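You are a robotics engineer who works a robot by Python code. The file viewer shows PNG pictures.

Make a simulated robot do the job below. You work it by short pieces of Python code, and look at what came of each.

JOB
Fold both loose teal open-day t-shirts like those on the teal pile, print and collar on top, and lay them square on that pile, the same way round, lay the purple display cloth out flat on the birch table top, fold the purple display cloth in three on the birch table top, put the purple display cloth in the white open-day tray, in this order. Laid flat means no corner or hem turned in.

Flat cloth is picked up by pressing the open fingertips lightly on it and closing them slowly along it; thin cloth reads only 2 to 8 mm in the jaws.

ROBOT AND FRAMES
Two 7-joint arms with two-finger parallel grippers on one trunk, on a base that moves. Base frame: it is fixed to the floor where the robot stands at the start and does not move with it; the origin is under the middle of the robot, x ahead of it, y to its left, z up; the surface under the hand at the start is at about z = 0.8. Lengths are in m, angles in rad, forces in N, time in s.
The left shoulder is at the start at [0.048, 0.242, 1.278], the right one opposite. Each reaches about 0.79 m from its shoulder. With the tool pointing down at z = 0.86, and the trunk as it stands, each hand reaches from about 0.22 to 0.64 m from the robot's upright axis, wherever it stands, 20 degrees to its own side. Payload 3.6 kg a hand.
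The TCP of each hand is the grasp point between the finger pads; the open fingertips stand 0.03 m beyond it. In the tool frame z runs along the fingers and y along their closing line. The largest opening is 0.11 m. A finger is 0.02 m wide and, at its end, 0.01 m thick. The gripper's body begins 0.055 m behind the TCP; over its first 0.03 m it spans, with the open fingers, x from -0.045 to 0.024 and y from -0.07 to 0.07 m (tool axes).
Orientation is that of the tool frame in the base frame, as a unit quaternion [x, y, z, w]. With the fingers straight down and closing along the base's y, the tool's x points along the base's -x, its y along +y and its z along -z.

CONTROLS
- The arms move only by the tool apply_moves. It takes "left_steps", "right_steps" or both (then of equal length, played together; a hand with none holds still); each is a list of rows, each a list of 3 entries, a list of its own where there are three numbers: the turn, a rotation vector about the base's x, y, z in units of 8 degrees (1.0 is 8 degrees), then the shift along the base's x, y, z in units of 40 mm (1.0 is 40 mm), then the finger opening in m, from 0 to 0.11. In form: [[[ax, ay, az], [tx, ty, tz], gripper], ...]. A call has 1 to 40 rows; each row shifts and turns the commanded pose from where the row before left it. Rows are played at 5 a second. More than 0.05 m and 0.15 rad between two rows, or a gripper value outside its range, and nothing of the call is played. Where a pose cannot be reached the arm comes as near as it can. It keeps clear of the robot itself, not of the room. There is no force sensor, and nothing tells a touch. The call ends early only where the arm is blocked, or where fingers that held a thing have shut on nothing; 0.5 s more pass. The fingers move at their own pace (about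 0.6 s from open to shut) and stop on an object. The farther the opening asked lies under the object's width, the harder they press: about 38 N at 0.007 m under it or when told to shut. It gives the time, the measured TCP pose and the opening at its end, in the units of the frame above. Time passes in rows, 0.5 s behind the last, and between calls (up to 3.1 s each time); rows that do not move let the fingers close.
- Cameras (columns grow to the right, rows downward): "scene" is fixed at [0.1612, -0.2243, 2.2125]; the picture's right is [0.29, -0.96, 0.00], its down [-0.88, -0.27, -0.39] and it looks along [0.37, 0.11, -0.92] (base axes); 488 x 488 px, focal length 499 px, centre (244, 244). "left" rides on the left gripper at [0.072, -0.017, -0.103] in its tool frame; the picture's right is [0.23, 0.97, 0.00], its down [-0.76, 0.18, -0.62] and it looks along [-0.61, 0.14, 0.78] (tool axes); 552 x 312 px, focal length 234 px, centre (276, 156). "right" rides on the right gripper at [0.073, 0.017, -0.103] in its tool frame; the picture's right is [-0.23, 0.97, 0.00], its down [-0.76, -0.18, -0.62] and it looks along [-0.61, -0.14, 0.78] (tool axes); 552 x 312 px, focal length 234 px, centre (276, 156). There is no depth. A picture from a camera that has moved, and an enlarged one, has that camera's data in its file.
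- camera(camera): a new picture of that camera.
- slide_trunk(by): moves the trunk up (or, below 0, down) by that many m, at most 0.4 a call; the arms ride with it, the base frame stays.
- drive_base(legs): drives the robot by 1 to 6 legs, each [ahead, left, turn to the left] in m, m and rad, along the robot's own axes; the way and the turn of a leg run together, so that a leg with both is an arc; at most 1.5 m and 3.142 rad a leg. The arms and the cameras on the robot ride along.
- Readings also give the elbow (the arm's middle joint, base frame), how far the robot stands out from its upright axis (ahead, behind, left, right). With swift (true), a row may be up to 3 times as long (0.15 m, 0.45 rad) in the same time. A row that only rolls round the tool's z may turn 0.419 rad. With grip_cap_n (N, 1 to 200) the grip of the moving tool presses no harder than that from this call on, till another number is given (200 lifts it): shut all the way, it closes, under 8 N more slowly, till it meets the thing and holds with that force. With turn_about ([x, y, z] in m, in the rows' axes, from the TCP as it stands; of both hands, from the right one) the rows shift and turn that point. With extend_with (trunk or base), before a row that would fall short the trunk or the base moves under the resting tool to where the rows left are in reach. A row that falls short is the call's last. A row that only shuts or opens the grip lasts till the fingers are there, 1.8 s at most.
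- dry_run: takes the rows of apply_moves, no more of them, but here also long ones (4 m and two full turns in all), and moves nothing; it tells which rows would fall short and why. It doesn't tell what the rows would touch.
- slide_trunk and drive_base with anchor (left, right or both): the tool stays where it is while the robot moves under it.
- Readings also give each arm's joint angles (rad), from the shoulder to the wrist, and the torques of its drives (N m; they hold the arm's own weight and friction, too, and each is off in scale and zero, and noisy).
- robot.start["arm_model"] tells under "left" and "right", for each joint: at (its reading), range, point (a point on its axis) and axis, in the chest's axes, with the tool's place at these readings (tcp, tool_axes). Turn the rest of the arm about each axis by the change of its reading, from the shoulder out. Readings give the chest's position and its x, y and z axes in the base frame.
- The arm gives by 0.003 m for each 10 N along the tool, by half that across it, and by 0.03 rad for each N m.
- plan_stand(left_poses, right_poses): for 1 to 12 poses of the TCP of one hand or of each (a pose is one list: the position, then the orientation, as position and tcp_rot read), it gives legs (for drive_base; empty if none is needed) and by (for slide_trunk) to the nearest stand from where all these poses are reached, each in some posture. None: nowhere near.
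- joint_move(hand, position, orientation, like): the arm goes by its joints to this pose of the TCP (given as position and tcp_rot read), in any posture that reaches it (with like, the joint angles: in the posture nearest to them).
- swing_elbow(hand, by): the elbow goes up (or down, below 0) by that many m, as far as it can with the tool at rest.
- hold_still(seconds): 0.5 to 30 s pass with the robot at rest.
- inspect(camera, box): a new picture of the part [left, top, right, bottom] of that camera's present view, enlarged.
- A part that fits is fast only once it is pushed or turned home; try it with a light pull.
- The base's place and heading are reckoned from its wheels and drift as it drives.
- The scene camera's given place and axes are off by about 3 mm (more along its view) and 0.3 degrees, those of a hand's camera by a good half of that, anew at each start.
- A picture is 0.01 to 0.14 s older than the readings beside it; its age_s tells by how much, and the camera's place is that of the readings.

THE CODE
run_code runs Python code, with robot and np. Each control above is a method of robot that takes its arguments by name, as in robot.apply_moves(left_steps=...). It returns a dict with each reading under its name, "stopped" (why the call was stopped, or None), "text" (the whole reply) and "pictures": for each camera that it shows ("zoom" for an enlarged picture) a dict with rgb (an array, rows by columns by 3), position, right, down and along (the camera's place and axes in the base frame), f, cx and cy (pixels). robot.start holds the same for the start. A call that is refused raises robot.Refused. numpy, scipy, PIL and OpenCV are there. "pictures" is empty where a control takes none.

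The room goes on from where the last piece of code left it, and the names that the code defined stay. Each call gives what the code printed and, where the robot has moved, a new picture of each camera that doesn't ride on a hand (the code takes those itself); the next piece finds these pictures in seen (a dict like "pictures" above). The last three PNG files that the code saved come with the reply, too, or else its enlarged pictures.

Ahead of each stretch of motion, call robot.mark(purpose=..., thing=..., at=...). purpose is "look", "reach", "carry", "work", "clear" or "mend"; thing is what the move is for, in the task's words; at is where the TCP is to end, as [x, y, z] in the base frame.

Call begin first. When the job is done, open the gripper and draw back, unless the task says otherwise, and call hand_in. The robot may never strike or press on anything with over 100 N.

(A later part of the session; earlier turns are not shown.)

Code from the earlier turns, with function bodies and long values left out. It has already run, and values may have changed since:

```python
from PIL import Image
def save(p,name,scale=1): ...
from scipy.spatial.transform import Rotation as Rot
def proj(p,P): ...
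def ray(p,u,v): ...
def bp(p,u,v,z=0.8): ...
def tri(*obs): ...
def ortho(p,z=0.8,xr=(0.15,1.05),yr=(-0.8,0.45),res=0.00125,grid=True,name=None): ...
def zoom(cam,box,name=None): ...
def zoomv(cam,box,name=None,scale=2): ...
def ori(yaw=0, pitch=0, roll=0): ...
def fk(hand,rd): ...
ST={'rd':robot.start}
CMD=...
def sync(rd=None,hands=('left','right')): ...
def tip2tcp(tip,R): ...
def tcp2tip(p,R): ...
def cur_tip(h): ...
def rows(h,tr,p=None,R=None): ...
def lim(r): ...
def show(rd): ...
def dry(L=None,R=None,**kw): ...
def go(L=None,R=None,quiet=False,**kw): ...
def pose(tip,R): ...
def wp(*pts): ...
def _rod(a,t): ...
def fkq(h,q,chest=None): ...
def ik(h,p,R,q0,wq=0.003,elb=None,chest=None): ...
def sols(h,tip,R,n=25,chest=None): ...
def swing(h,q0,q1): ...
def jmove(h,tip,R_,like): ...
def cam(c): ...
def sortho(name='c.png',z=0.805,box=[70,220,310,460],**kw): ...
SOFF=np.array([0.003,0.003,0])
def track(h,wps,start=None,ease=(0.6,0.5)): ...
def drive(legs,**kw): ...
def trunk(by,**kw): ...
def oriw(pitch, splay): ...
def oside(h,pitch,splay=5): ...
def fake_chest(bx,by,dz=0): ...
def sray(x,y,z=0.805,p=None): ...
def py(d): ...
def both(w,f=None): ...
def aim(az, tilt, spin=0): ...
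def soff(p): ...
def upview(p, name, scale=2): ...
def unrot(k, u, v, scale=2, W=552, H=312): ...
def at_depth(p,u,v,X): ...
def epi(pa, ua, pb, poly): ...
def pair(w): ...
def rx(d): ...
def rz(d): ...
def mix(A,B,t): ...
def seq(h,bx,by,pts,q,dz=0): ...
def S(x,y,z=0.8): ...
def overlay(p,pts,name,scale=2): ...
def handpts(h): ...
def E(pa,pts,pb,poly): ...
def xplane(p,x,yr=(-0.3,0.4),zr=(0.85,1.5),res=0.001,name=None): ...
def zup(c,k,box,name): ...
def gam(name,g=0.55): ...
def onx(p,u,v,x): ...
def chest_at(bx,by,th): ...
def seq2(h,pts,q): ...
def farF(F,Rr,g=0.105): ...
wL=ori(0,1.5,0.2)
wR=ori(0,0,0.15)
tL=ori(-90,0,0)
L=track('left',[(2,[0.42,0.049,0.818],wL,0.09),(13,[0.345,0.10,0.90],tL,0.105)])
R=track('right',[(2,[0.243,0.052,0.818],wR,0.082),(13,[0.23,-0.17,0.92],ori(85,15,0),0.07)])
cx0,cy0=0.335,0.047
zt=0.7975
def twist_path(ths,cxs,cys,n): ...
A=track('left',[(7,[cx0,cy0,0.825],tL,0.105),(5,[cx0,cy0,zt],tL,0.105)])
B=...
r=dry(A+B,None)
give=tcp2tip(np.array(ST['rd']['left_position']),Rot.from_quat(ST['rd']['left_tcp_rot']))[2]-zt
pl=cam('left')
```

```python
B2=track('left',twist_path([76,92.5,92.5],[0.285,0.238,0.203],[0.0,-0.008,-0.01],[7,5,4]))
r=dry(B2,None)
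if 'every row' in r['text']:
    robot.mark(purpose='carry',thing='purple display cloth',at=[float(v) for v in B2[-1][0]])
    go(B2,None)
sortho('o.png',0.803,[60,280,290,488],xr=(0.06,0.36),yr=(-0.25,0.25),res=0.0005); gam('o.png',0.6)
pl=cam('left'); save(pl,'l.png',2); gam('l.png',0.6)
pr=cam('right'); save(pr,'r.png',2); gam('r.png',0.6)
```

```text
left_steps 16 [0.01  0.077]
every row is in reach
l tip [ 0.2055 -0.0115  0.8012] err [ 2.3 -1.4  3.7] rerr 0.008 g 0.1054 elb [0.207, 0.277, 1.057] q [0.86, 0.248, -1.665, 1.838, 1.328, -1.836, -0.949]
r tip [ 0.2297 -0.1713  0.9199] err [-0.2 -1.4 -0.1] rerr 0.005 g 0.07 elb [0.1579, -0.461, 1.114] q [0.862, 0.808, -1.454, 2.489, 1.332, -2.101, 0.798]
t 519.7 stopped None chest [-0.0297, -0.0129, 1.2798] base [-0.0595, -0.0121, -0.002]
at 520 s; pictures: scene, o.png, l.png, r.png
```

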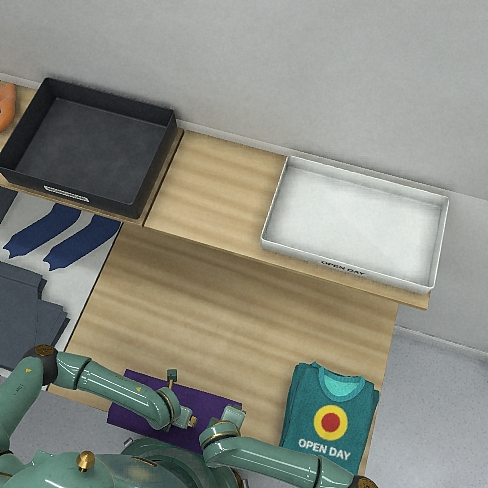

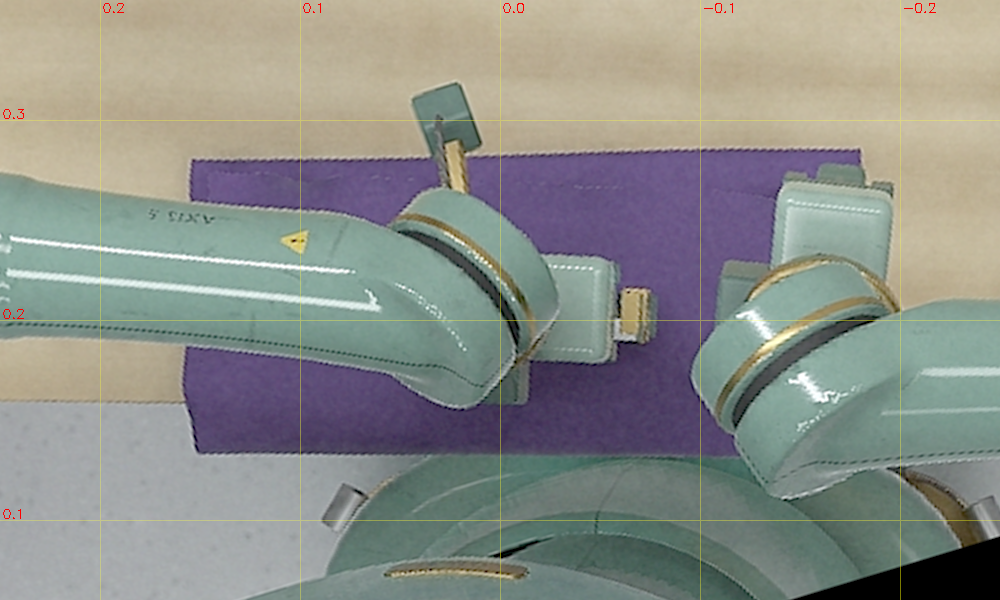

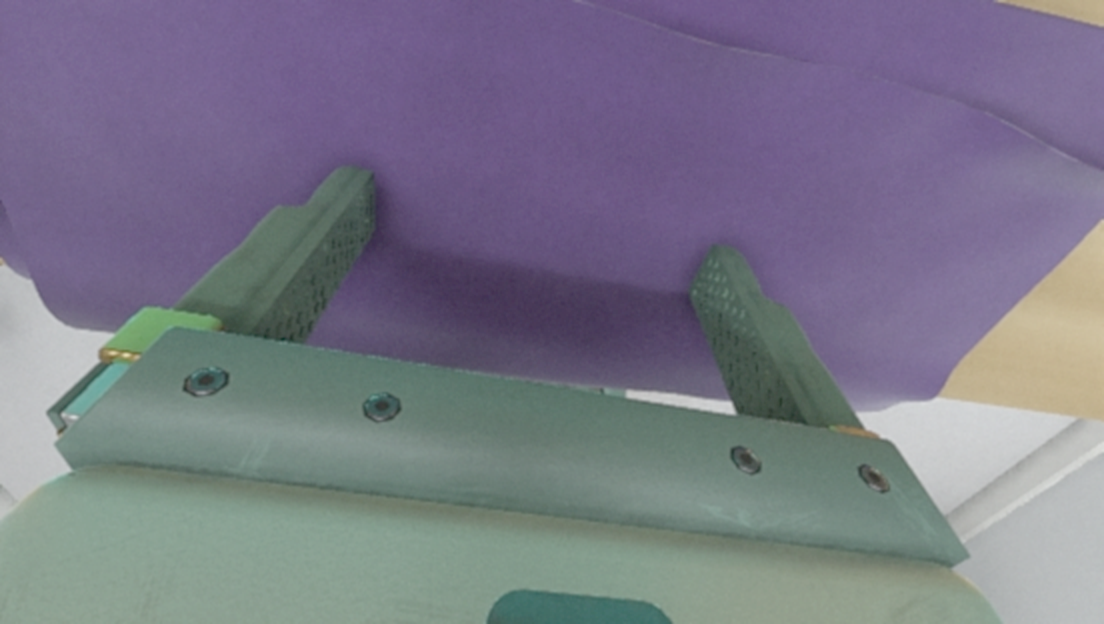

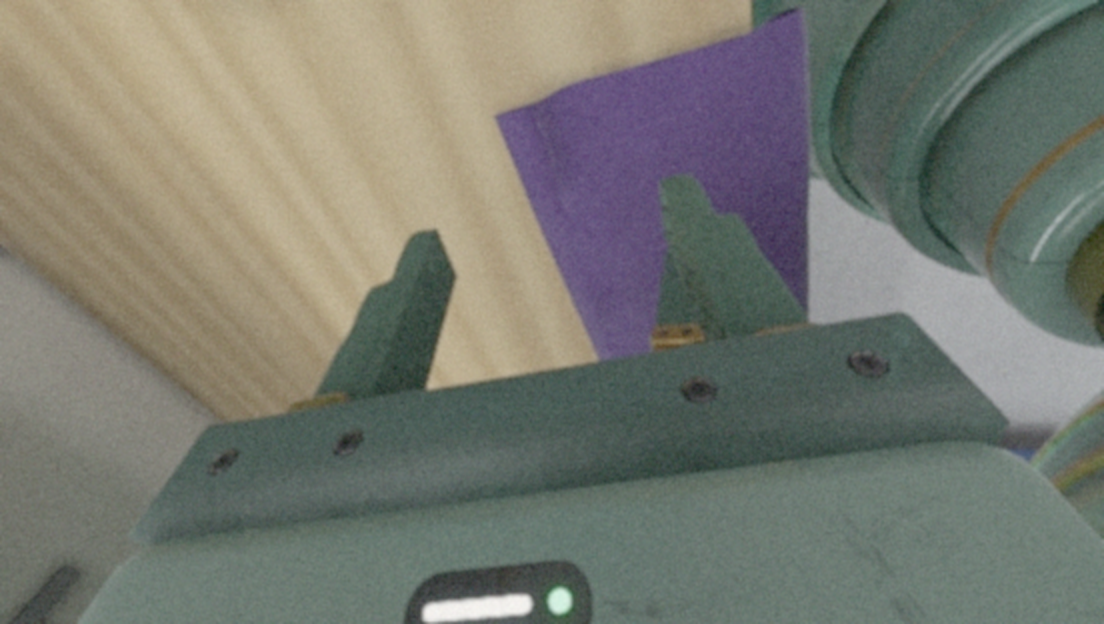

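```python
oL=oside('left',85,12); oR=oside('right',85,12)
L=track('left',[(2,[0.204,-0.009,0.818],ori(-181,0,0),0.105),(4,[0.225,0.015,0.885],mix(ori(-181,0,0),oL,0.2),0.095),(13,[0.285,0.08,0.915],oL,0.07)])
R=track('right',[(6,[0.245,-0.16,0.92],mix(CMD['right']['R'],oR,0.3),0.07),(13,[0.288,-0.102,0.915],oR,0.07)])
r=dry(L,R)
# lowest point of the hands on the way
def lowest(tr):
    out=[]
    for p,Rr,g in tr:
        pts=np.array([[x,y,z] for x in(-0.05,0.03) for y in(-0.075,0.075) for z in(-0.055,-0.11)]+[[0,s*(g/2+0.01),0.03] for s in(-1,1)]+[[0.09,0,-0.1]])
        out.append((Rr.apply(pts)+p)[:,2].min())
    return np.round(out,3)
print(lowest(L)); print(lowest(R))
```

```text
left_steps 19 [0.022 0.119]
right_steps 19 [0.006 0.067]
right hand would fall short: row 6 (row 6: joint 4 at its end (1 is at the shoulder); short by 0.001 m and 0.07 rad; another posture of the arm reaches the last pose; with extend_with the robot looks for a place from which the rows are in reach)
[0.806 0.818 0.831 0.848 0.863 0.87  0.87  0.87  0.869 0.868 0.868 0.867
 0.867 0.866 0.866 0.861 0.855 0.851 0.848]
[0.906 0.903 0.901 0.898 0.896 0.894 0.891 0.889 0.886 0.884 0.882 0.88
 0.878 0.876 0.874 0.867 0.86  0.854 0.848]
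at 520 s; pictures: scene
```

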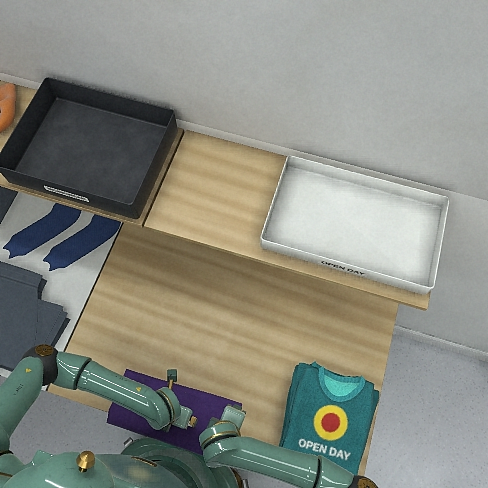

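```python
L=track('left',[(2,[0.204,-0.009,0.818],ori(-181,0,0),0.105),(4,[0.228,0.02,0.88],mix(ori(-181,0,0),oL,0.2),0.095),(13,[0.315,0.08,0.905],oL,0.07)])
R=track('right',[(6,[0.275,-0.155,0.905],mix(CMD['right']['R'],oR,0.25),0.07),(13,[0.318,-0.102,0.905],oR,0.07)])
r=dry(L,R); print(lowest(L).min(),lowest(R).min(),lowest(L)[-1])
if 'every row' in r['text']:
    robot.mark(purpose='reach',thing='purple display cloth',at=[float(v) for v in L[-1][0]])
    go(L,R)
    sortho('o.png',0.803,[60,280,290,488],xr=(0.06,0.36),yr=(-0.25,0.25),res=0.0005); gam('o.png',0.6)
    print(ST['rd']['text'])
```

```text
left_steps 19 [0.022 0.119]
right_steps 19 [0.009 0.072]
every row is in reach
0.806 0.838 0.838
l tip [0.3152 0.0786 0.9053] err [ 0.2 -1.4  0.2] rerr 0.006 g 0.0704 elb [0.0229, 0.3898, 1.0099] q [0.169, 0.628, -1.316, 1.955, -0.976, -1.29, 0.539]
r tip [ 0.3179 -0.1032  0.9052] err [-0.1 -1.3  0.2] rerr 0.004 g 0.07 elb [0.135, -0.4102, 1.048] q [0.681, 0.606, -1.925, 1.951, -0.536, -1.806, 0.909]
t 524.2 stopped None chest [-0.0294, -0.0127, 1.2789] base [-0.0595, -0.0121, -0.002]
time: 524.2
left_position: [0.286, 0.0848, 0.9078]
left_tcp_rot: [0.574, 0.462, 0.427, 0.525]
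left_grip_width: 0.0704
left_joint angles: [0.169, 0.628, -1.316, 1.955, -0.976, -1.29, 0.539]
left_joint torques: [3.14, 1.65, 1.83, 4.9, -0.73, -0.54, -0.12]
left_elbow: [0.0229, 0.3898, 1.0099]
right_position: [0.2887, -0.1095, 0.9078]
right_tcp_rot: [0.573, -0.463, 0.424, -0.526]
right_grip_width: 0.07
right_joint angles: [0.681, 0.606, -1.925, 1.951, -0.536, -1.806, 0.909]
right_joint torques: [7.52, 1.2, 3.15, 4.53, -0.78, -0.67, -0.05]
right_elbow: [0.135, -0.4102, 1.048]
left joints allow a turn about the tool's z of: [4.712, -2.618]
right joints allow a turn about the tool's z of: [2.618, -4.712]
trunk travel left (down, up): [-0.393, 0.37]
robot x, y, heading: [-0.0595, -0.0121, -0.002]
stands out: [0.38, 0.3, 0.47, 0.46]
chest position: [-0.0294, -0.0127, 1.2789]
chest axes: [[0.997, -0.003, -0.0778], [0.003, 1.0, -0.0001], [0.0778, -0.0001, 0.997]]
at 524 s; pictures: scene, o.png
```

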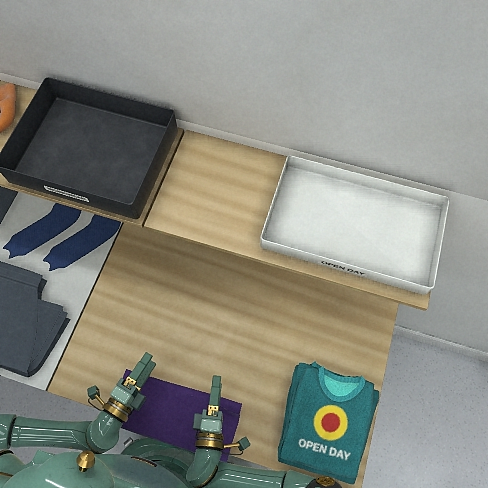

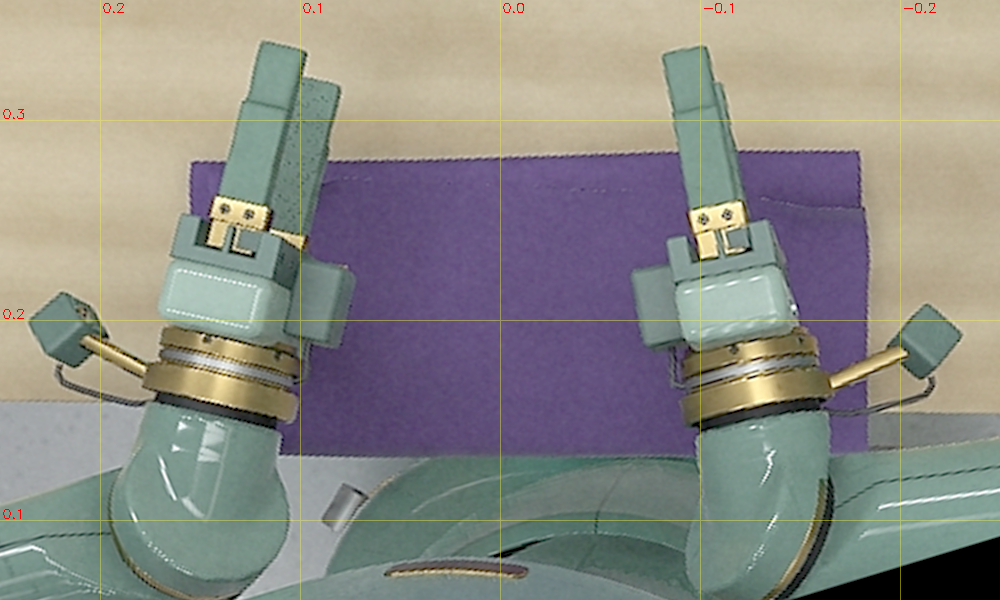

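```python
robot.mark(purpose='reach',thing='purple display cloth',at=[0.076,0.085,0.908])
rd=drive([[-0.21,0,0]])
print(cur_tip('left'),cur_tip('right'))
sortho('o.png',0.803,[60,280,290,488],xr=(0.06,0.36),yr=(-0.25,0.25),res=0.0005); gam('o.png',0.6)
pl=cam('left'); pr=cam('right')
kl=upview(pl,'l.png'); kr=upview(pr,'r.png'); gam('l.png',0.7); gam('r.png',0.7)
```

```text
l tip [0.1072 0.0778 0.9056] err [0. 0. 0.] rerr 0.000 g 0.0704 elb [-0.183, 0.3909, 1.0111] q [0.169, 0.63, -1.316, 1.955, -0.979, -1.288, 0.55]
r tip [ 0.1087 -0.1042  0.9057] err [0. 0. 0.] rerr 0.000 g 0.07 elb [-0.075, -0.4099, 1.0481] q [0.681, 0.606, -1.925, 1.951, -0.536, -1.806, 0.908]
t 526.1 stopped None chest [-0.2385, -0.0117, 1.2789] base [-0.2683, -0.0089, -0.006]
[0.10720356 0.07780277 0.90560444] [ 0.10874347 -0.1042374   0.90568434]
at 526 s; pictures: scene, o.png, l.png, r.png
```

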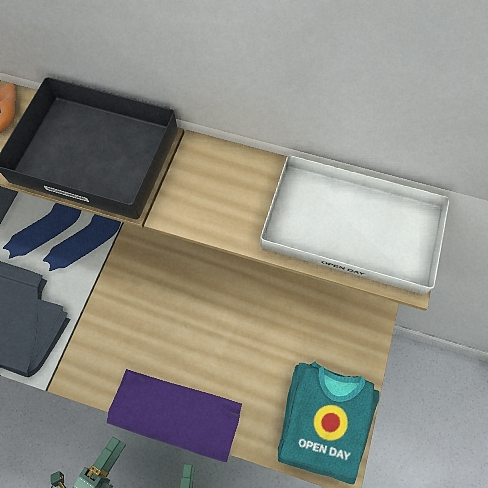

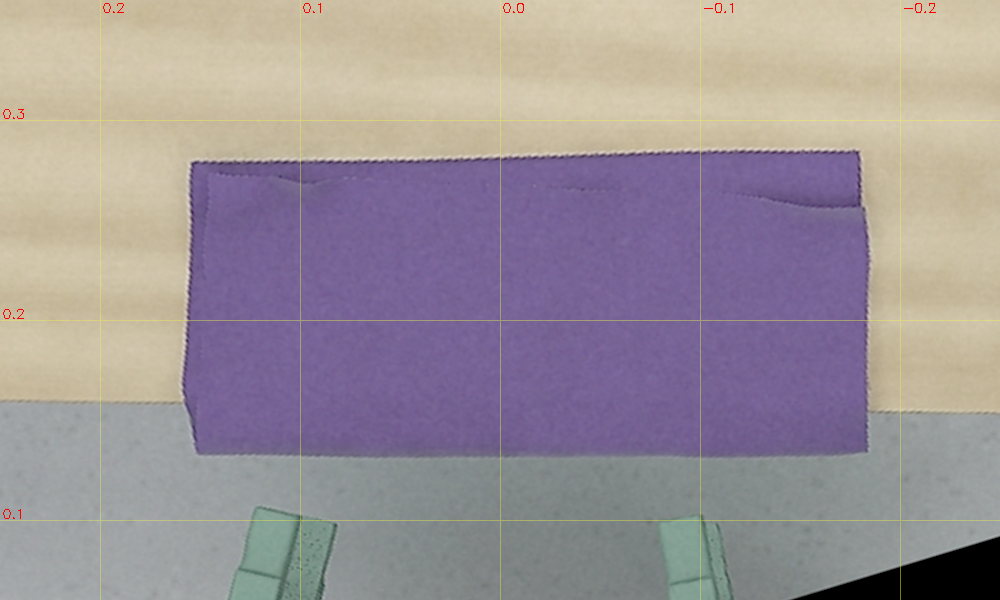

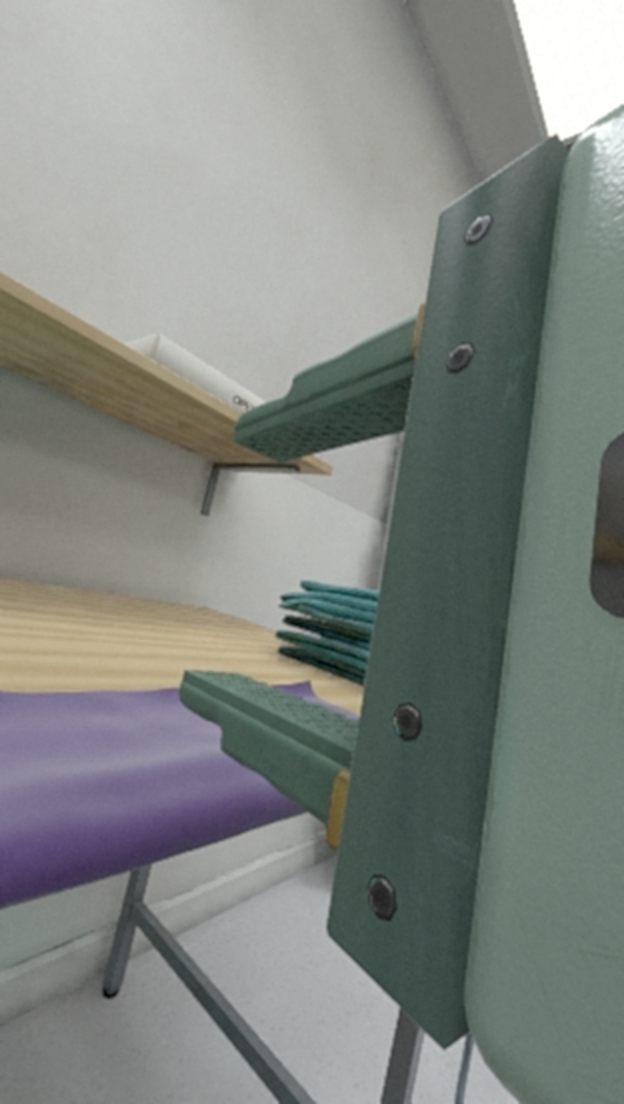

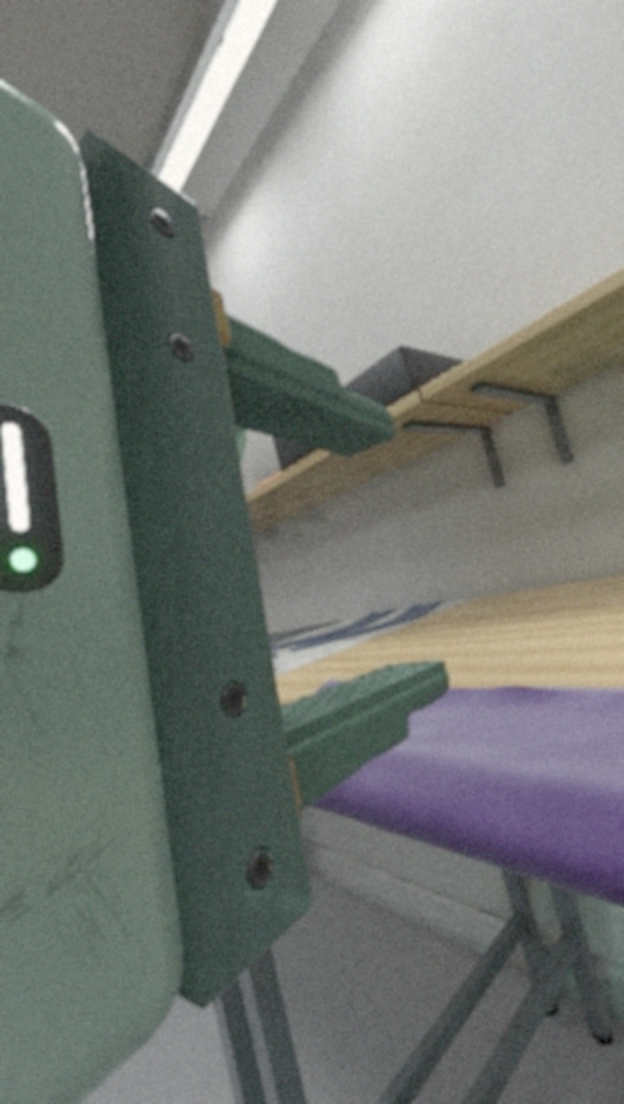

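```python
def onx(p,u,v,x):
    d=ray(p,u,v);o=np.asarray(p['position']);return o+d*(x-o[0])/d[0]
for (u,v) in [(5,906),(150,863),(300,815)]:
    uu,vv=unrot(kl,u,v); print('L',[onx(pl,uu,vv,x).round(3) for x in(0.135,0.142)])
for (u,v) in [(620,902),(480,860),(325,811)]:
    uu,vv=unrot(kr,u,v); print('R',[onx(pr,uu,vv,x).round(3) for x in(0.135,0.142)])
uu,vv=unrot(kl,110,995); print('back foot',bp(pl,uu,vv,0.0).round(3))
for (u,v) in [(410,1020),(398,1100)]:
    uu,vv=unrot(kl,u,v); print('leg',[onx(pl,uu,vv,x).round(3) for x in(0.2,0.22,0.24)])
# fingertip check of scene against robot frame
ps=sortho('o.png',0.945,[40,400,260,488],xr=(0.04,0.2),yr=(-0.2,0.2),res=0.0004)
for h in('left','right'):
    Rr=CMD[h]['R'];p=CMD[h]['p']
    print(h,[ (p+Rr.apply([sx*0.01,sy*0.04,0.03])).round(4) for sx in(-1,1) for sy in(-1,1)])
```

```text
L [array([0.135, 0.107, 0.788]), array([0.142, 0.103, 0.783])]
L [array([0.135, 0.057, 0.786]), array([0.142, 0.051, 0.78 ])]
L [array([ 0.135, -0.032,  0.784]), array([ 0.142, -0.043,  0.778])]
R [array([ 0.135, -0.133,  0.791]), array([ 0.142, -0.13 ,  0.786])]
R [array([ 0.135, -0.087,  0.79 ]), array([ 0.142, -0.082,  0.785])]
R [array([0.135, 0.002, 0.789]), array([0.142, 0.012, 0.784])]
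back foot [ 0.8   -0.485  0.   ]
leg [array([ 0.2  , -0.468,  0.403]), array([ 0.22 , -0.53 ,  0.355]), array([ 0.24 , -0.592,  0.307])]
leg [array([ 0.2  , -0.484,  0.297]), array([ 0.22 , -0.548,  0.239]), array([ 0.24 , -0.611,  0.181])]
left [array([0.1018, 0.0687, 0.8658]), array([0.1083, 0.0674, 0.9455]), array([0.1061, 0.0882, 0.8657]), array([0.1126, 0.0869, 0.9454])]
right [array([ 0.1101, -0.0938,  0.9456]), array([ 0.1033, -0.0951,  0.8659]), array([ 0.1142, -0.1134,  0.9455]), array([ 0.1074, -0.1147,  0.8658])]
at 526 s; pictures: o.png
```

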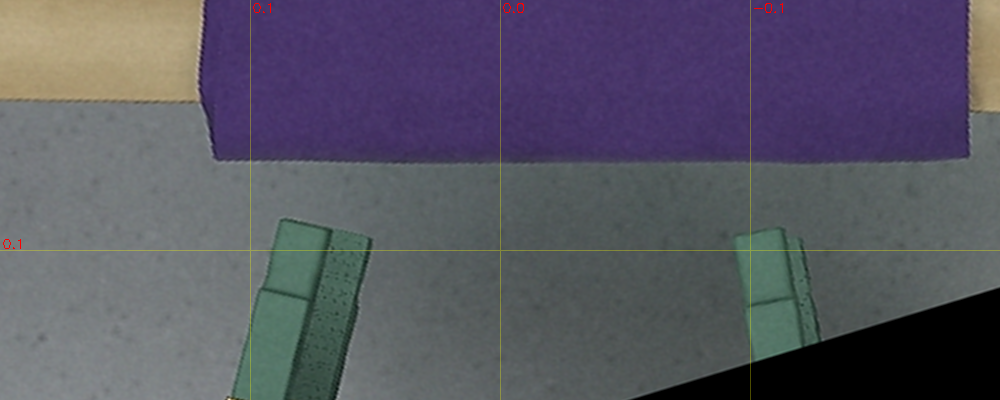

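```python
gyL,gyR=0.078,-0.104
L=track('left',[(6,[0.109,gyL,0.822],oL,0.08),(3,[0.118,gyL,0.803],oL,0.08),(4,[0.151,gyL,0.803],oL,0.08)])
R=track('right',[(6,[0.111,gyR,0.822],oR,0.08),(3,[0.121,gyR,0.803],oR,0.08),(4,[0.153,gyR,0.803],oR,0.08)])
print([np.round(tcp2tip(p,Rr),3) for p,Rr,g in L])
r=dry(L,R)
if 'every row' in r['text']:
    robot.mark(purpose='reach',thing='purple display cloth',at=[float(v) for v in L[-1][0]])
    go(L,R)
    sortho('o.png',0.803,[60,280,290,488],xr=(0.06,0.36),yr=(-0.25,0.25),res=0.0005); gam('o.png',0.6)
    pl=cam('left'); pr=cam('right')
    kl=upview(pl,'l.png'); kr=upview(pr,'r.png'); gam('l.png',0.7); gam('r.png',0.7)
```

```text
[array([0.107, 0.078, 0.895]), array([0.108, 0.078, 0.88 ]), array([0.108, 0.078, 0.864]), array([0.108, 0.078, 0.847]), array([0.108, 0.078, 0.833]), array([0.109, 0.078, 0.822]), array([0.111, 0.078, 0.813]), array([0.114, 0.078, 0.806]), array([0.118, 0.078, 0.803]), array([0.125, 0.078, 0.803]), array([0.135, 0.078, 0.803]), array([0.144, 0.078, 0.803]), array([0.151, 0.078, 0.803])]
left_steps 13 [0.016 0.001]
right_steps 13 [0.016 0.   ]
every row is in reach
l tip [0.1516 0.0769 0.8023] err [ 0.6 -1.1 -0.6] rerr 0.004 g 0.0804 elb [-0.157, 0.3401, 0.9901] q [0.251, 0.45, -1.337, 1.433, -1.152, -1.204, 0.887]
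r tip [ 0.1546 -0.1036  0.8027] err [ 1.6  0.4 -0.2] rerr 0.004 g 0.0784 elb [-0.0718, -0.3601, 1.022] q [0.637, 0.429, -1.923, 1.426, -0.639, -1.621, 1.148]
t 529.7 stopped None chest [-0.2368, -0.0117, 1.2784] base [-0.2678, -0.0089, -0.006]
at 530 s; pictures: scene, o.png, l.png, r.png
```

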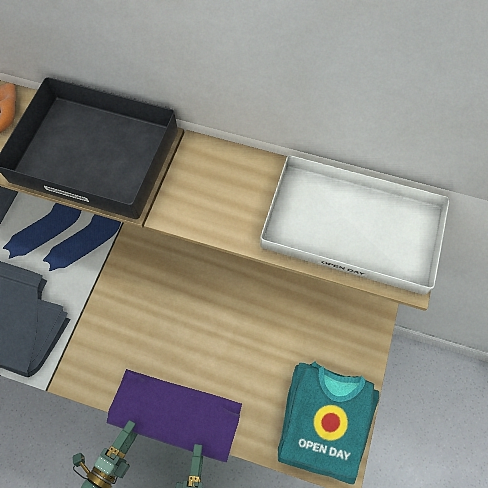

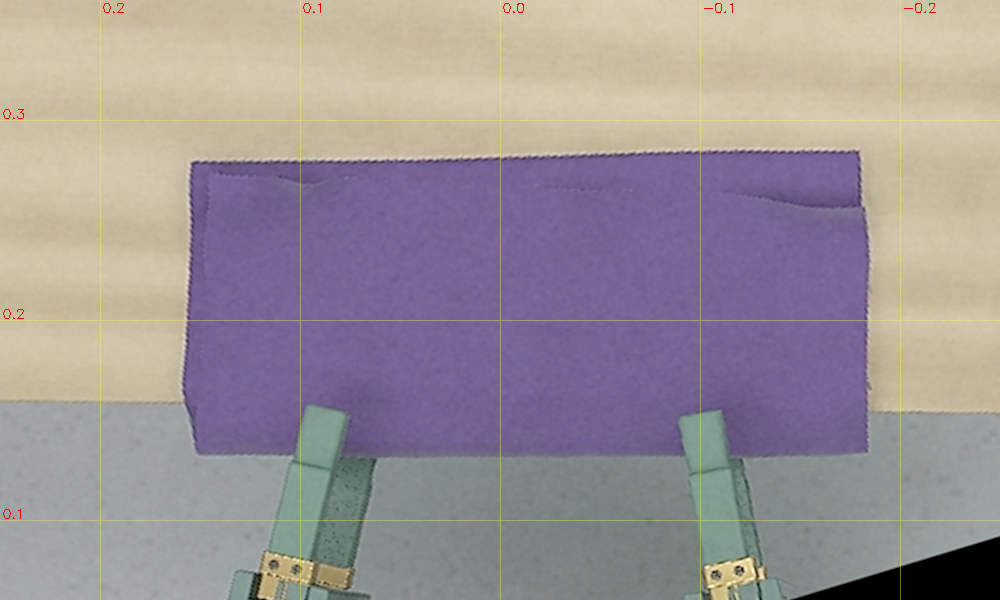

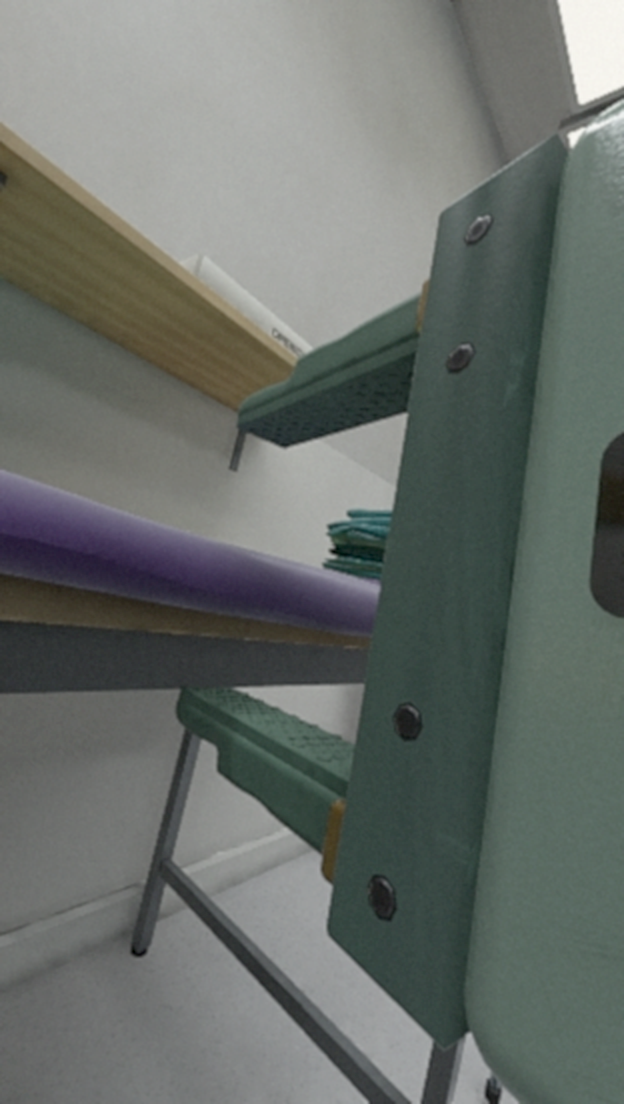

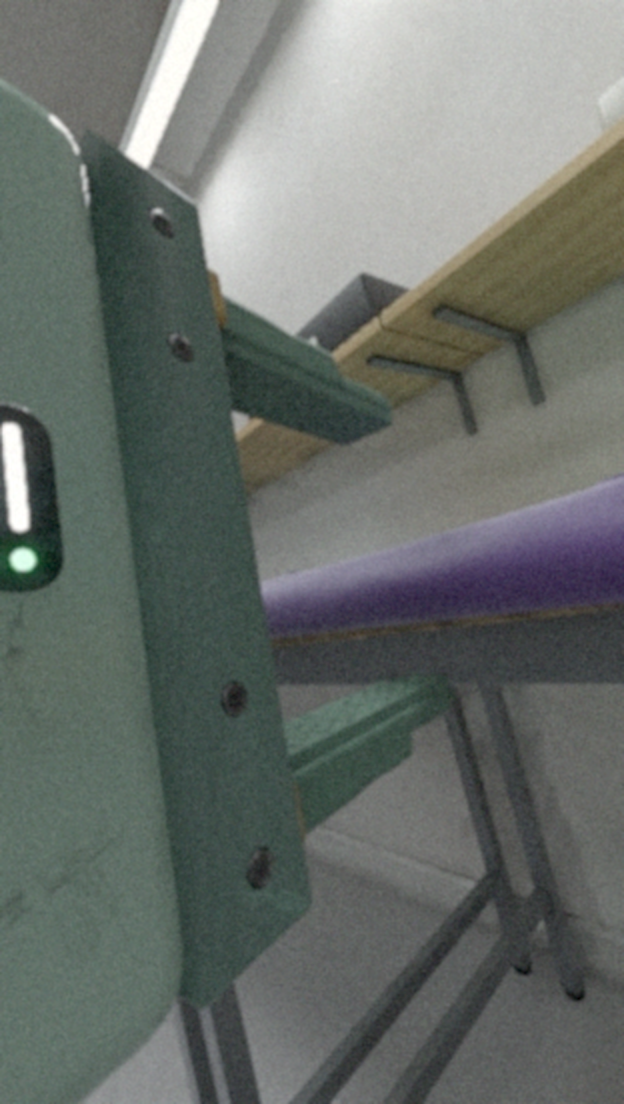

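```python
L=track('left',[(6,[0.151,gyL,0.804],oL,0.012),(2,None,None,0.0),(1,None,None,0.0)])
R=track('right',[(6,[0.153,gyR,0.804],oR,0.012),(2,None,None,0.0),(1,None,None,0.0)])
robot.mark(purpose='reach',thing='purple display cloth',at=[float(v) for v in L[-1][0]])
go(L,R)
sortho('o.png',0.803,[60,280,290,488],xr=(0.06,0.36),yr=(-0.25,0.25),res=0.0005); gam('o.png',0.6)
pl=cam('left'); pr=cam('right')
kl=upview(pl,'l.png'); kr=upview(pr,'r.png'); gam('l.png',0.7); gam('r.png',0.7)
```

```text
l tip [0.1515 0.0769 0.8027] err [ 0.5 -1.  -1.2] rerr 0.005 g 0.0029 elb [-0.157, 0.3401, 0.9901] q [0.251, 0.45, -1.335, 1.431, -1.155, -1.204, 0.887]
r tip [ 0.1547 -0.1043  0.8035] err [ 1.7 -0.4 -0.3] rerr 0.007 g 0.0027 elb [-0.0678, -0.36, 1.0239] q [0.654, 0.428, -1.946, 1.431, -0.614, -1.639, 1.161]
t 537.9 stopped None chest [-0.2368, -0.0117, 1.2785] base [-0.2678, -0.0089, -0.006]
at 538 s; pictures: scene, o.png, l.png, r.png
```

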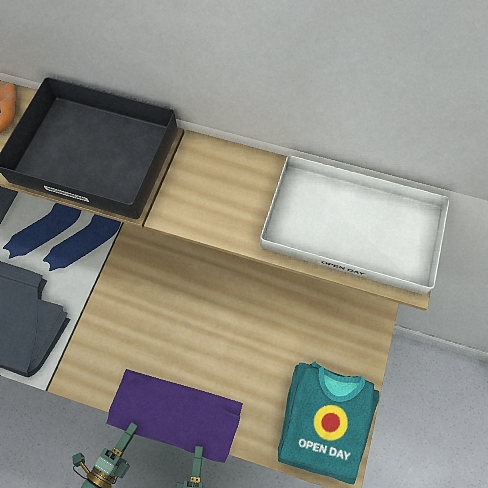

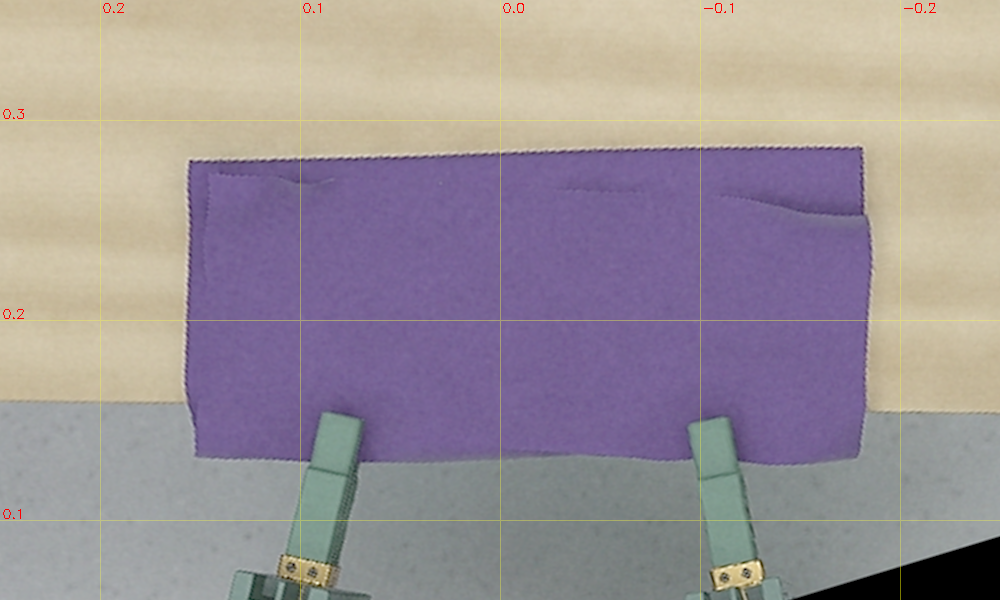

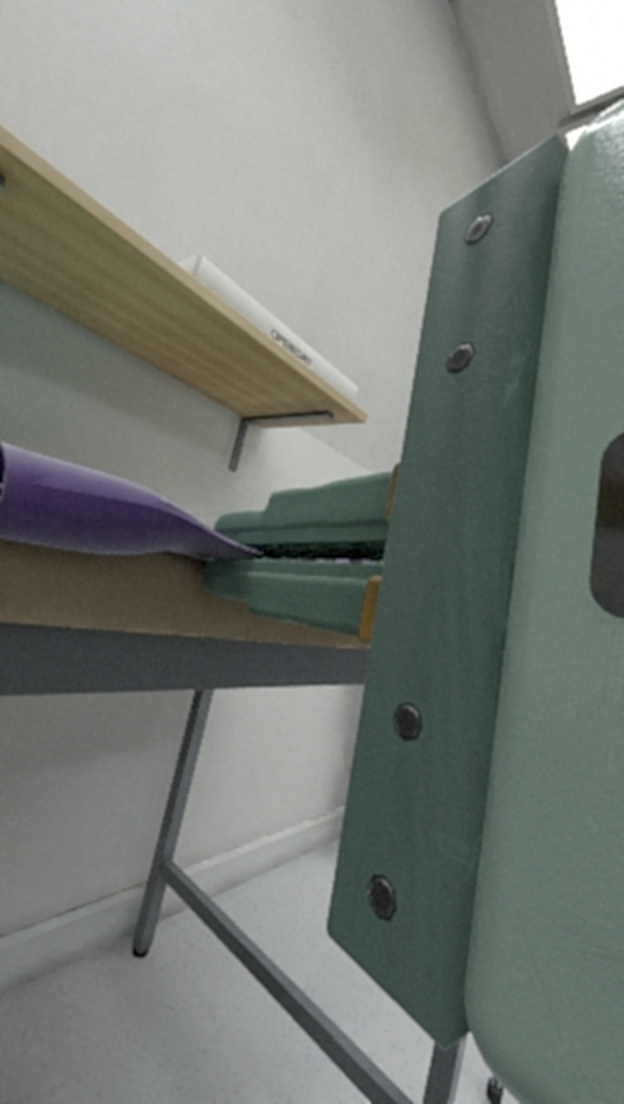

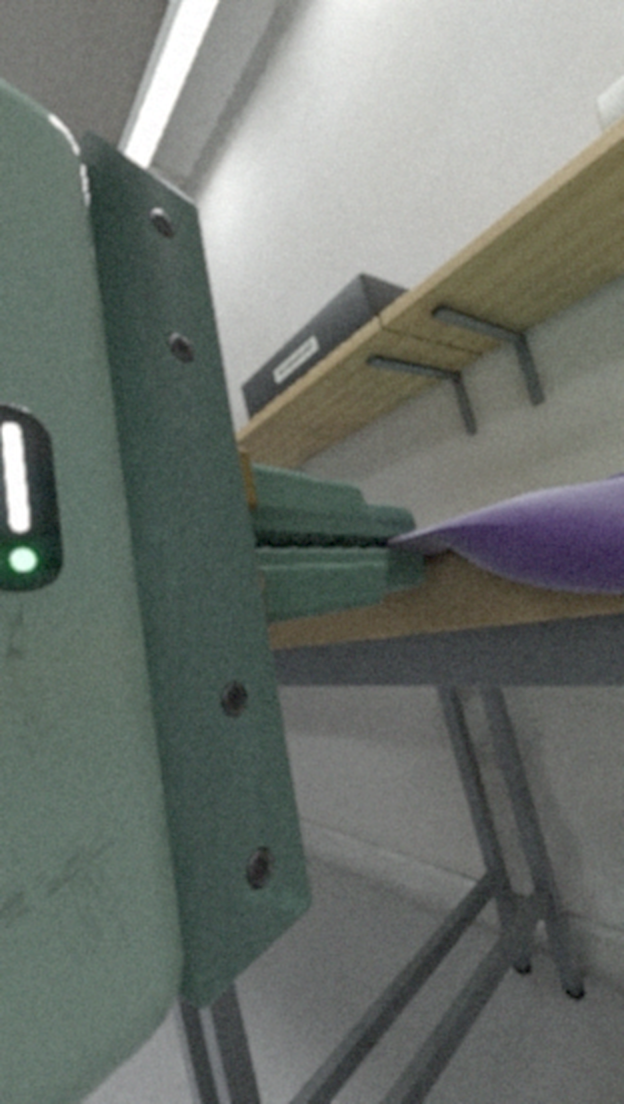

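```python
print(SOFF)
ps=sortho('t.png',1.189,[250,140,460,310],xr=(0.55,0.88),yr=(-0.56,-0.08),res=0.0005)
Image.fromarray(np.asarray(ps['rgb']).astype(np.uint8)).save('t0.png')
qL=np.array(ST['rd']['left_joint angles']);qR=np.array(ST['rd']['right_joint angles'])
for B in [(-0.01,-0.20,-5),(-0.015,-0.22,-4)]:
    for h,o,y0,y1,q in(('left',oL,gyL,-0.322+0.092,qL),('right',oR,gyR,-0.322-0.09,qR)):
        b0=(-0.268,-0.009,0)
        q=seq2(h,[(b0,[0.18,y0,0.96],py(10)*o),(b0,[0.24,y0,1.15],py(15)*o),(b0,[0.30,y0,1.35],py(20)*o)],q)
        seq2(h,[(B,[0.68,y1,1.35],py(20)*o),(B,[0.775,y1,1.28],py(20)*o),(B,[0.725,y1,1.21],py(37)*o),(B,[0.672,y1,1.155],py(57)*o)],q)
```

```text
[0.003 0.003 0.   ]
l (-0.268, -0.009, 0) [0.18  0.078 0.96 ] e 0.0000 [ 0.4   0.65 -1.22  2.14 -0.38 -1.29  0.21] elb [-0.12  0.4   1.03] wr [-0.03  0.12  1.02] d 0.340
l (-0.268, -0.009, 0) [0.24  0.078 1.15 ] e 0.0000 [ 0.79  0.52 -0.89  2.37  0.57 -1.8  -0.04] elb [-0.02  0.37  1.08] wr [0.04 0.12 1.22] d 0.281
l (-0.268, -0.009, 0) [0.3   0.078 1.35 ] e 0.0000 [ 1.35  0.27 -0.6   1.99  1.3  -2.25 -0.03] elb [0.08 0.3  1.21] wr [0.11 0.12 1.44] d 0.377
l (-0.01, -0.2, -5) [ 0.68 -0.23  1.35] e 0.0000 [ 1.53  0.09 -0.79  1.36  0.91 -1.73 -0.29] elb [0.37 0.01 1.26] wr [ 0.49 -0.18  1.44] d 0.504
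l (-0.01, -0.2, -5) [ 0.775 -0.23   1.28 ] e 0.0000 [ 1.56  0.01 -0.9   0.85  0.75 -1.18 -0.57] elb [ 0.37 -0.01  1.27] wr [ 0.58 -0.18  1.37] d 0.570
l (-0.01, -0.2, -5) [ 0.725 -0.23   1.21 ] e 0.0000 [ 1.47  0.04 -0.85  1.    1.   -1.53 -0.44] elb [ 0.37 -0.    1.24] wr [ 0.57 -0.18  1.35] d 0.554
l (-0.01, -0.2, -5) [ 0.672 -0.23   1.155] e 0.0000 [ 1.44  0.01 -0.78  0.97  1.3  -1.87 -0.3 ] elb [ 0.37 -0.01  1.23] wr [ 0.57 -0.18  1.35] d 0.559
r (-0.268, -0.009, 0) [ 0.18  -0.104  0.96 ] e 0.0000 [ 0.89  0.68 -1.78  2.14 -0.17 -1.63  0.67] elb [-0.03 -0.43  1.09] wr [-0.03 -0.15  1.02] d 0.339
r (-0.268, -0.009, 0) [ 0.24  -0.104  1.15 ] e 0.0000 [ 1.34  0.72 -1.46  2.37  0.66 -1.74  0.44] elb [ 0.02 -0.44  1.2 ] wr [ 0.04 -0.15  1.22] d 0.281
r (-0.268, -0.009, 0) [ 0.3   -0.104  1.35 ] e 0.0000 [ 1.78  0.6  -1.16  1.99  1.37 -1.75  0.12] elb [ 0.05 -0.41  1.32] wr [ 0.11 -0.15  1.44] d 0.377
r (-0.01, -0.2, -5) [ 0.68  -0.412  1.35 ] e 0.0000 [ 1.68  0.54 -1.07  1.41  1.31 -1.27 -0.61] elb [ 0.28 -0.61  1.3 ] wr [ 0.49 -0.46  1.44] d 0.495
r (-0.01, -0.2, -5) [ 0.775 -0.412  1.28 ] e 0.0000 [ 1.63  0.3  -1.09  0.86  1.25 -0.92 -1.01] elb [ 0.32 -0.54  1.28] wr [ 0.58 -0.46  1.37] d 0.570
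r (-0.01, -0.2, -5) [ 0.725 -0.412  1.21 ] e 0.0000 [ 1.59  0.38 -1.14  1.02  1.45 -1.23 -0.82] elb [ 0.31 -0.56  1.27] wr [ 0.57 -0.46  1.35] d 0.552
r (-0.01, -0.2, -5) [ 0.672 -0.412  1.155] e 0.0000 [ 1.6   0.37 -1.18  0.98  1.76 -1.58 -0.7 ] elb [ 0.31 -0.56  1.27] wr [ 0.57 -0.46  1.35] d 0.557
l (-0.268, -0.009, 0) [0.18  0.078 0.96 ] e 0.0000 [ 0.4   0.65 -1.22  2.14 -0.38 -1.29  0.21] elb [-0.12  0.4   1.03] wr [-0.03  0.12  1.02] d 0.340
l (-0.268, -0.009, 0) [0.24  0.078 1.15 ] e 0.0000 [ 0.79  0.52 -0.89  2.37  0.57 -1.8  -0.04] elb [-0.02  0.37  1.08] wr [0.04 0.12 1.22] d 0.281
l (-0.268, -0.009, 0) [0.3   0.078 1.35 ] e 0.0000 [ 1.35  0.27 -0.6   1.99  1.3  -2.25 -0.03] elb [0.08 0.3  1.21] wr [0.11 0.12 1.44] d 0.377
l (-0.015, -0.22, -4) [ 0.68 -0.23  1.35] e 0.0000 [ 1.53  0.11 -0.78  1.36  0.92 -1.7  -0.33] elb [0.37 0.01 1.26] wr [ 0.49 -0.18  1.44] d 0.504
l (-0.015, -0.22, -4) [ 0.775 -0.23   1.28 ] e 0.0000 [ 1.56  0.02 -0.88  0.84  0.76 -1.15 -0.62] elb [ 0.36 -0.02  1.27] wr [ 0.58 -0.18  1.37] d 0.572
l (-0.015, -0.22, -4) [ 0.725 -0.23   1.21 ] e 0.0000 [ 1.46  0.05 -0.83  0.99  1.   -1.52 -0.49] elb [ 0.36 -0.01  1.24] wr [ 0.57 -0.18  1.35] d 0.556
l (-0.015, -0.22, -4) [ 0.672 -0.23   1.155] e 0.0000 [ 1.44  0.02 -0.77  0.95  1.3  -1.86 -0.34] elb [ 0.36 -0.02  1.23] wr [ 0.57 -0.18  1.35] d 0.560
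r (-0.268, -0.009, 0) [ 0.18  -0.104  0.96 ] e 0.0000 [ 0.89  0.68 -1.78  2.14 -0.17 -1.63  0.67] elb [-0.03 -0.43  1.09] wr [-0.03 -0.15  1.02] d 0.339
r (-0.268, -0.009, 0) [ 0.24  -0.104  1.15 ] e 0.0000 [ 1.34  0.72 -1.46  2.37  0.66 -1.74  0.44] elb [ 0.02 -0.44  1.2 ] wr [ 0.04 -0.15  1.22] d 0.281
r (-0.268, -0.009, 0) [ 0.3   -0.104  1.35 ] e 0.0000 [ 1.78  0.6  -1.16  1.99  1.37 -1.75  0.12] elb [ 0.05 -0.41  1.32] wr [ 0.11 -0.15  1.44] d 0.377
r (-0.015, -0.22, -4) [ 0.68  -0.412  1.35 ] e 0.0000 [ 1.7   0.52 -1.09  1.41  1.28 -1.28 -0.56] elb [ 0.29 -0.62  1.3 ] wr [ 0.49 -0.46  1.44] d 0.495
r (-0.015, -0.22, -4) [ 0.775 -0.412  1.28 ] e 0.0000 [ 1.64  0.28 -1.12  0.86  1.22 -0.91 -0.96] elb [ 0.32 -0.55  1.29] wr [ 0.58 -0.46  1.37] d 0.570
r (-0.015, -0.22, -4) [ 0.725 -0.412  1.21 ] e 0.0000 [ 1.6   0.36 -1.16  1.01  1.44 -1.23 -0.78] elb [ 0.31 -0.57  1.27] wr [ 0.57 -0.46  1.35] d 0.553
r (-0.015, -0.22, -4) [ 0.672 -0.412  1.155] e 0.0000 [ 1.6   0.35 -1.19  0.97  1.75 -1.57 -0.67] elb [ 0.31 -0.57  1.27] wr [ 0.57 -0.46  1.35] d 0.558
at 538 s; pictures: t.png, t0.png
```

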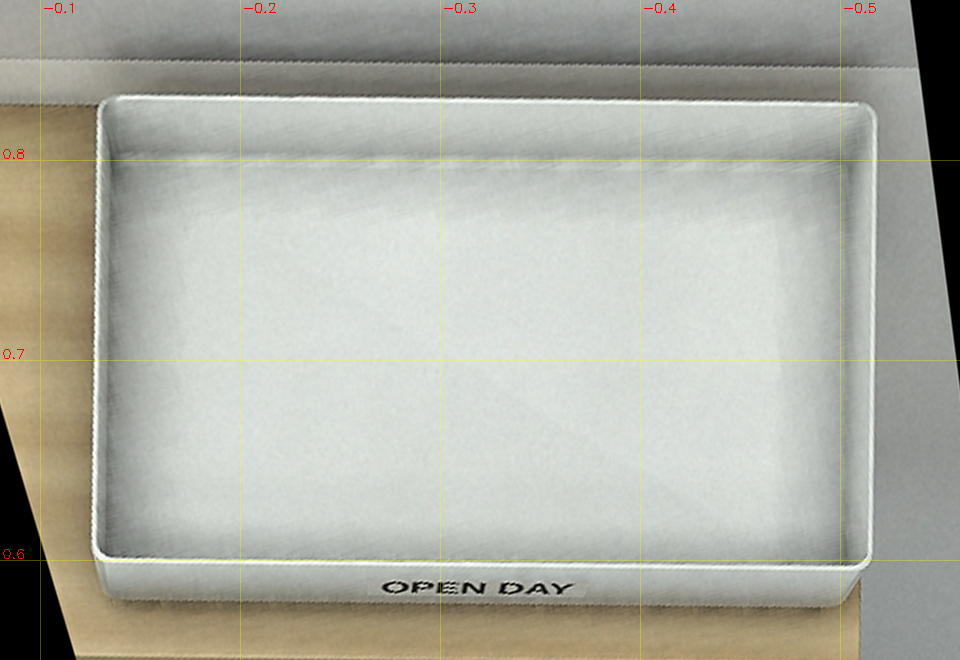

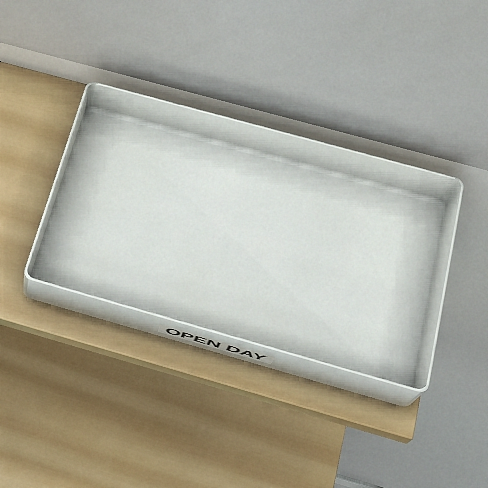

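```python
def pairpose(C,psi,d,slack=0.0):
    Rz_=Rot.from_euler('z',psi,degrees=True);C=np.array(C,float)
    return ((C+Rz_.apply([0,0.0925-slack/2,0]),Rz_*py(d)*oL),(C+Rz_.apply([0.002,-0.0895+slack/2,0]),Rz_*py(d)*oR))
def pair(w):
    P=[(n,pairpose(C,psi,d,s),g) for n,C,psi,d,s,g in w]
    return track('left',[(n,p[0][0],p[0][1],g) for n,p,g in P]),track('right',[(n,p[1][0],p[1][1],g) for n,p,g in P])
Bgoal=np.array([-0.005,-0.20,np.radians(-5)]); b=np.array(ST['rd']['robot x, y, heading'])
def before_drive(C):
    v=Rot.from_euler('z',-Bgoal[2]).apply([C[0]-Bgoal[0],C[1]-Bgoal[1],0]); v=Rot.from_euler('z',b[2]).apply(v)
    return [v[0]+b[0],v[1]+b[1],C[2]], np.degrees(b[2]-Bgoal[2])
Cend,psi=before_drive([0.68,-0.322,1.36]); print(Cend,psi)
L,R=pair([(4,[0.156,-0.0145,0.86],0,3,0.002,0),(5,[0.185,-0.016,0.96],0,8,0.004,0),(7,[0.27,-0.035,1.17],psi*0.4,10,0.004,0),(9,Cend,psi,10,0.004,0)])
r=dry(L,R)
for h,o,y1,q in(('left',oL,-0.322+0.0925,np.array([1.5,0.1,-0.8,1.36,0.9,-1.7,-0.3])),('right',oR,-0.322-0.0895,np.array([1.68,0.54,-1.07,1.41,1.31,-1.27,-0.61]))):
    B=(-0.005,-0.2,-5)
    seq2(h,[(B,[0.77,y1,1.28],py(10)*o),(B,[0.725,y1,1.21],py(40)*o),(B,[0.695,y1,1.178],py(50)*o),(B,[0.672,y1,1.153],py(58)*o)],q)
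print([ (j['range']) for j in robot.start['arm_model']['left']['joints']] if 'joints' in robot.start['arm_model']['left'] else robot.start['arm_model']['left'])
```

```text
[np.float64(0.4248428921805572), np.float64(-0.0748910896390812), 1.36] 4.656225322921506
left_steps 25 [0.035 0.017]
right_steps 25 [0.036 0.017]
every row is in reach
l (-0.005, -0.2, -5) [ 0.77 -0.23  1.28] e 0.0000 [ 1.46  0.1  -0.97  1.08  0.53 -1.11 -0.42] elb [0.38 0.01 1.24] wr [ 0.56 -0.18  1.34] d 0.544
l (-0.005, -0.2, -5) [ 0.725 -0.23   1.21 ] e 0.0000 [ 1.48  0.02 -0.82  0.97  1.04 -1.59 -0.44] elb [ 0.38 -0.01  1.24] wr [ 0.57 -0.18  1.36] d 0.558
l (-0.005, -0.2, -5) [ 0.695 -0.23   1.178] e 0.0000 [ 1.45  0.02 -0.78  0.99  1.19 -1.78 -0.35] elb [ 0.37 -0.01  1.23] wr [ 0.57 -0.18  1.35] d 0.556
l (-0.005, -0.2, -5) [ 0.672 -0.23   1.153] e 0.0000 [ 1.42  0.01 -0.76  0.98  1.31 -1.91 -0.28] elb [ 0.37 -0.01  1.23] wr [ 0.57 -0.18  1.34] d 0.557
r (-0.005, -0.2, -5) [ 0.77  -0.412  1.28 ] e 0.0000 [ 1.54  0.41 -1.12  1.1   0.95 -0.75 -0.82] elb [ 0.31 -0.57  1.26] wr [ 0.56 -0.46  1.34] d 0.542
r (-0.005, -0.2, -5) [ 0.725 -0.412  1.21 ] e 0.0000 [ 1.6   0.36 -1.11  0.99  1.49 -1.32 -0.82] elb [ 0.32 -0.56  1.27] wr [ 0.57 -0.46  1.36] d 0.556
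r (-0.005, -0.2, -5) [ 0.695 -0.412  1.178] e 0.0000 [ 1.59  0.37 -1.13  1.01  1.64 -1.49 -0.73] elb [ 0.32 -0.56  1.27] wr [ 0.57 -0.46  1.35] d 0.554
r (-0.005, -0.2, -5) [ 0.672 -0.412  1.153] e 0.0000 [ 1.58  0.37 -1.15  0.99  1.75 -1.62 -0.67] elb [ 0.32 -0.56  1.27] wr [ 0.57 -0.46  1.34] d 0.555
{'at': [2.63265, 0.27611, -1.69925, 1.31929, -1.65544, 2.50839, -2.97771], 'range': [[-1.15192, 2.96706], [-0.40143, 2.56563], [-2.56563, 2.56563], [0.03491, 2.51327], [-2.86234, 2.86234], [-2.86234, 2.86234], [-3.00197, 3.00197]], 'point': [[0.0195, 0.1738, 0.0002], [0.0195, 0.2418, 0.0002], [0.0634, 0.2673, 0.0789], [0.1728, 0.2991, 0.2675], [0.2167, 0.2348, 0.3247], [0.2858, 0.0671, 0.3986], [0.2899, 0.0674, 0.3438]], 'axis': [[0.0, -1.0, 0.0001], [-0.8734, 0.0, 0.487], [-0.4685, -0.2727, -0.8403], [0.8492, 0.1233, -0.5135], [-0.3525, 0.8563, -0.3775], [0.1008, 0.852, 0.5137], [-0.0754, -0.0052, 0.9971]], 'slides': [False, False, False, False, False, False, False], 'tcp': [0.3001, 0.0681, 0.2092], 'tool_axes': [[-0.9972, -0.0025, -0.0754], [-0.0028, 1.0, 0.005], [0.0754, 0.0052, -0.9971]]}
at 538 s; pictures: scene
```

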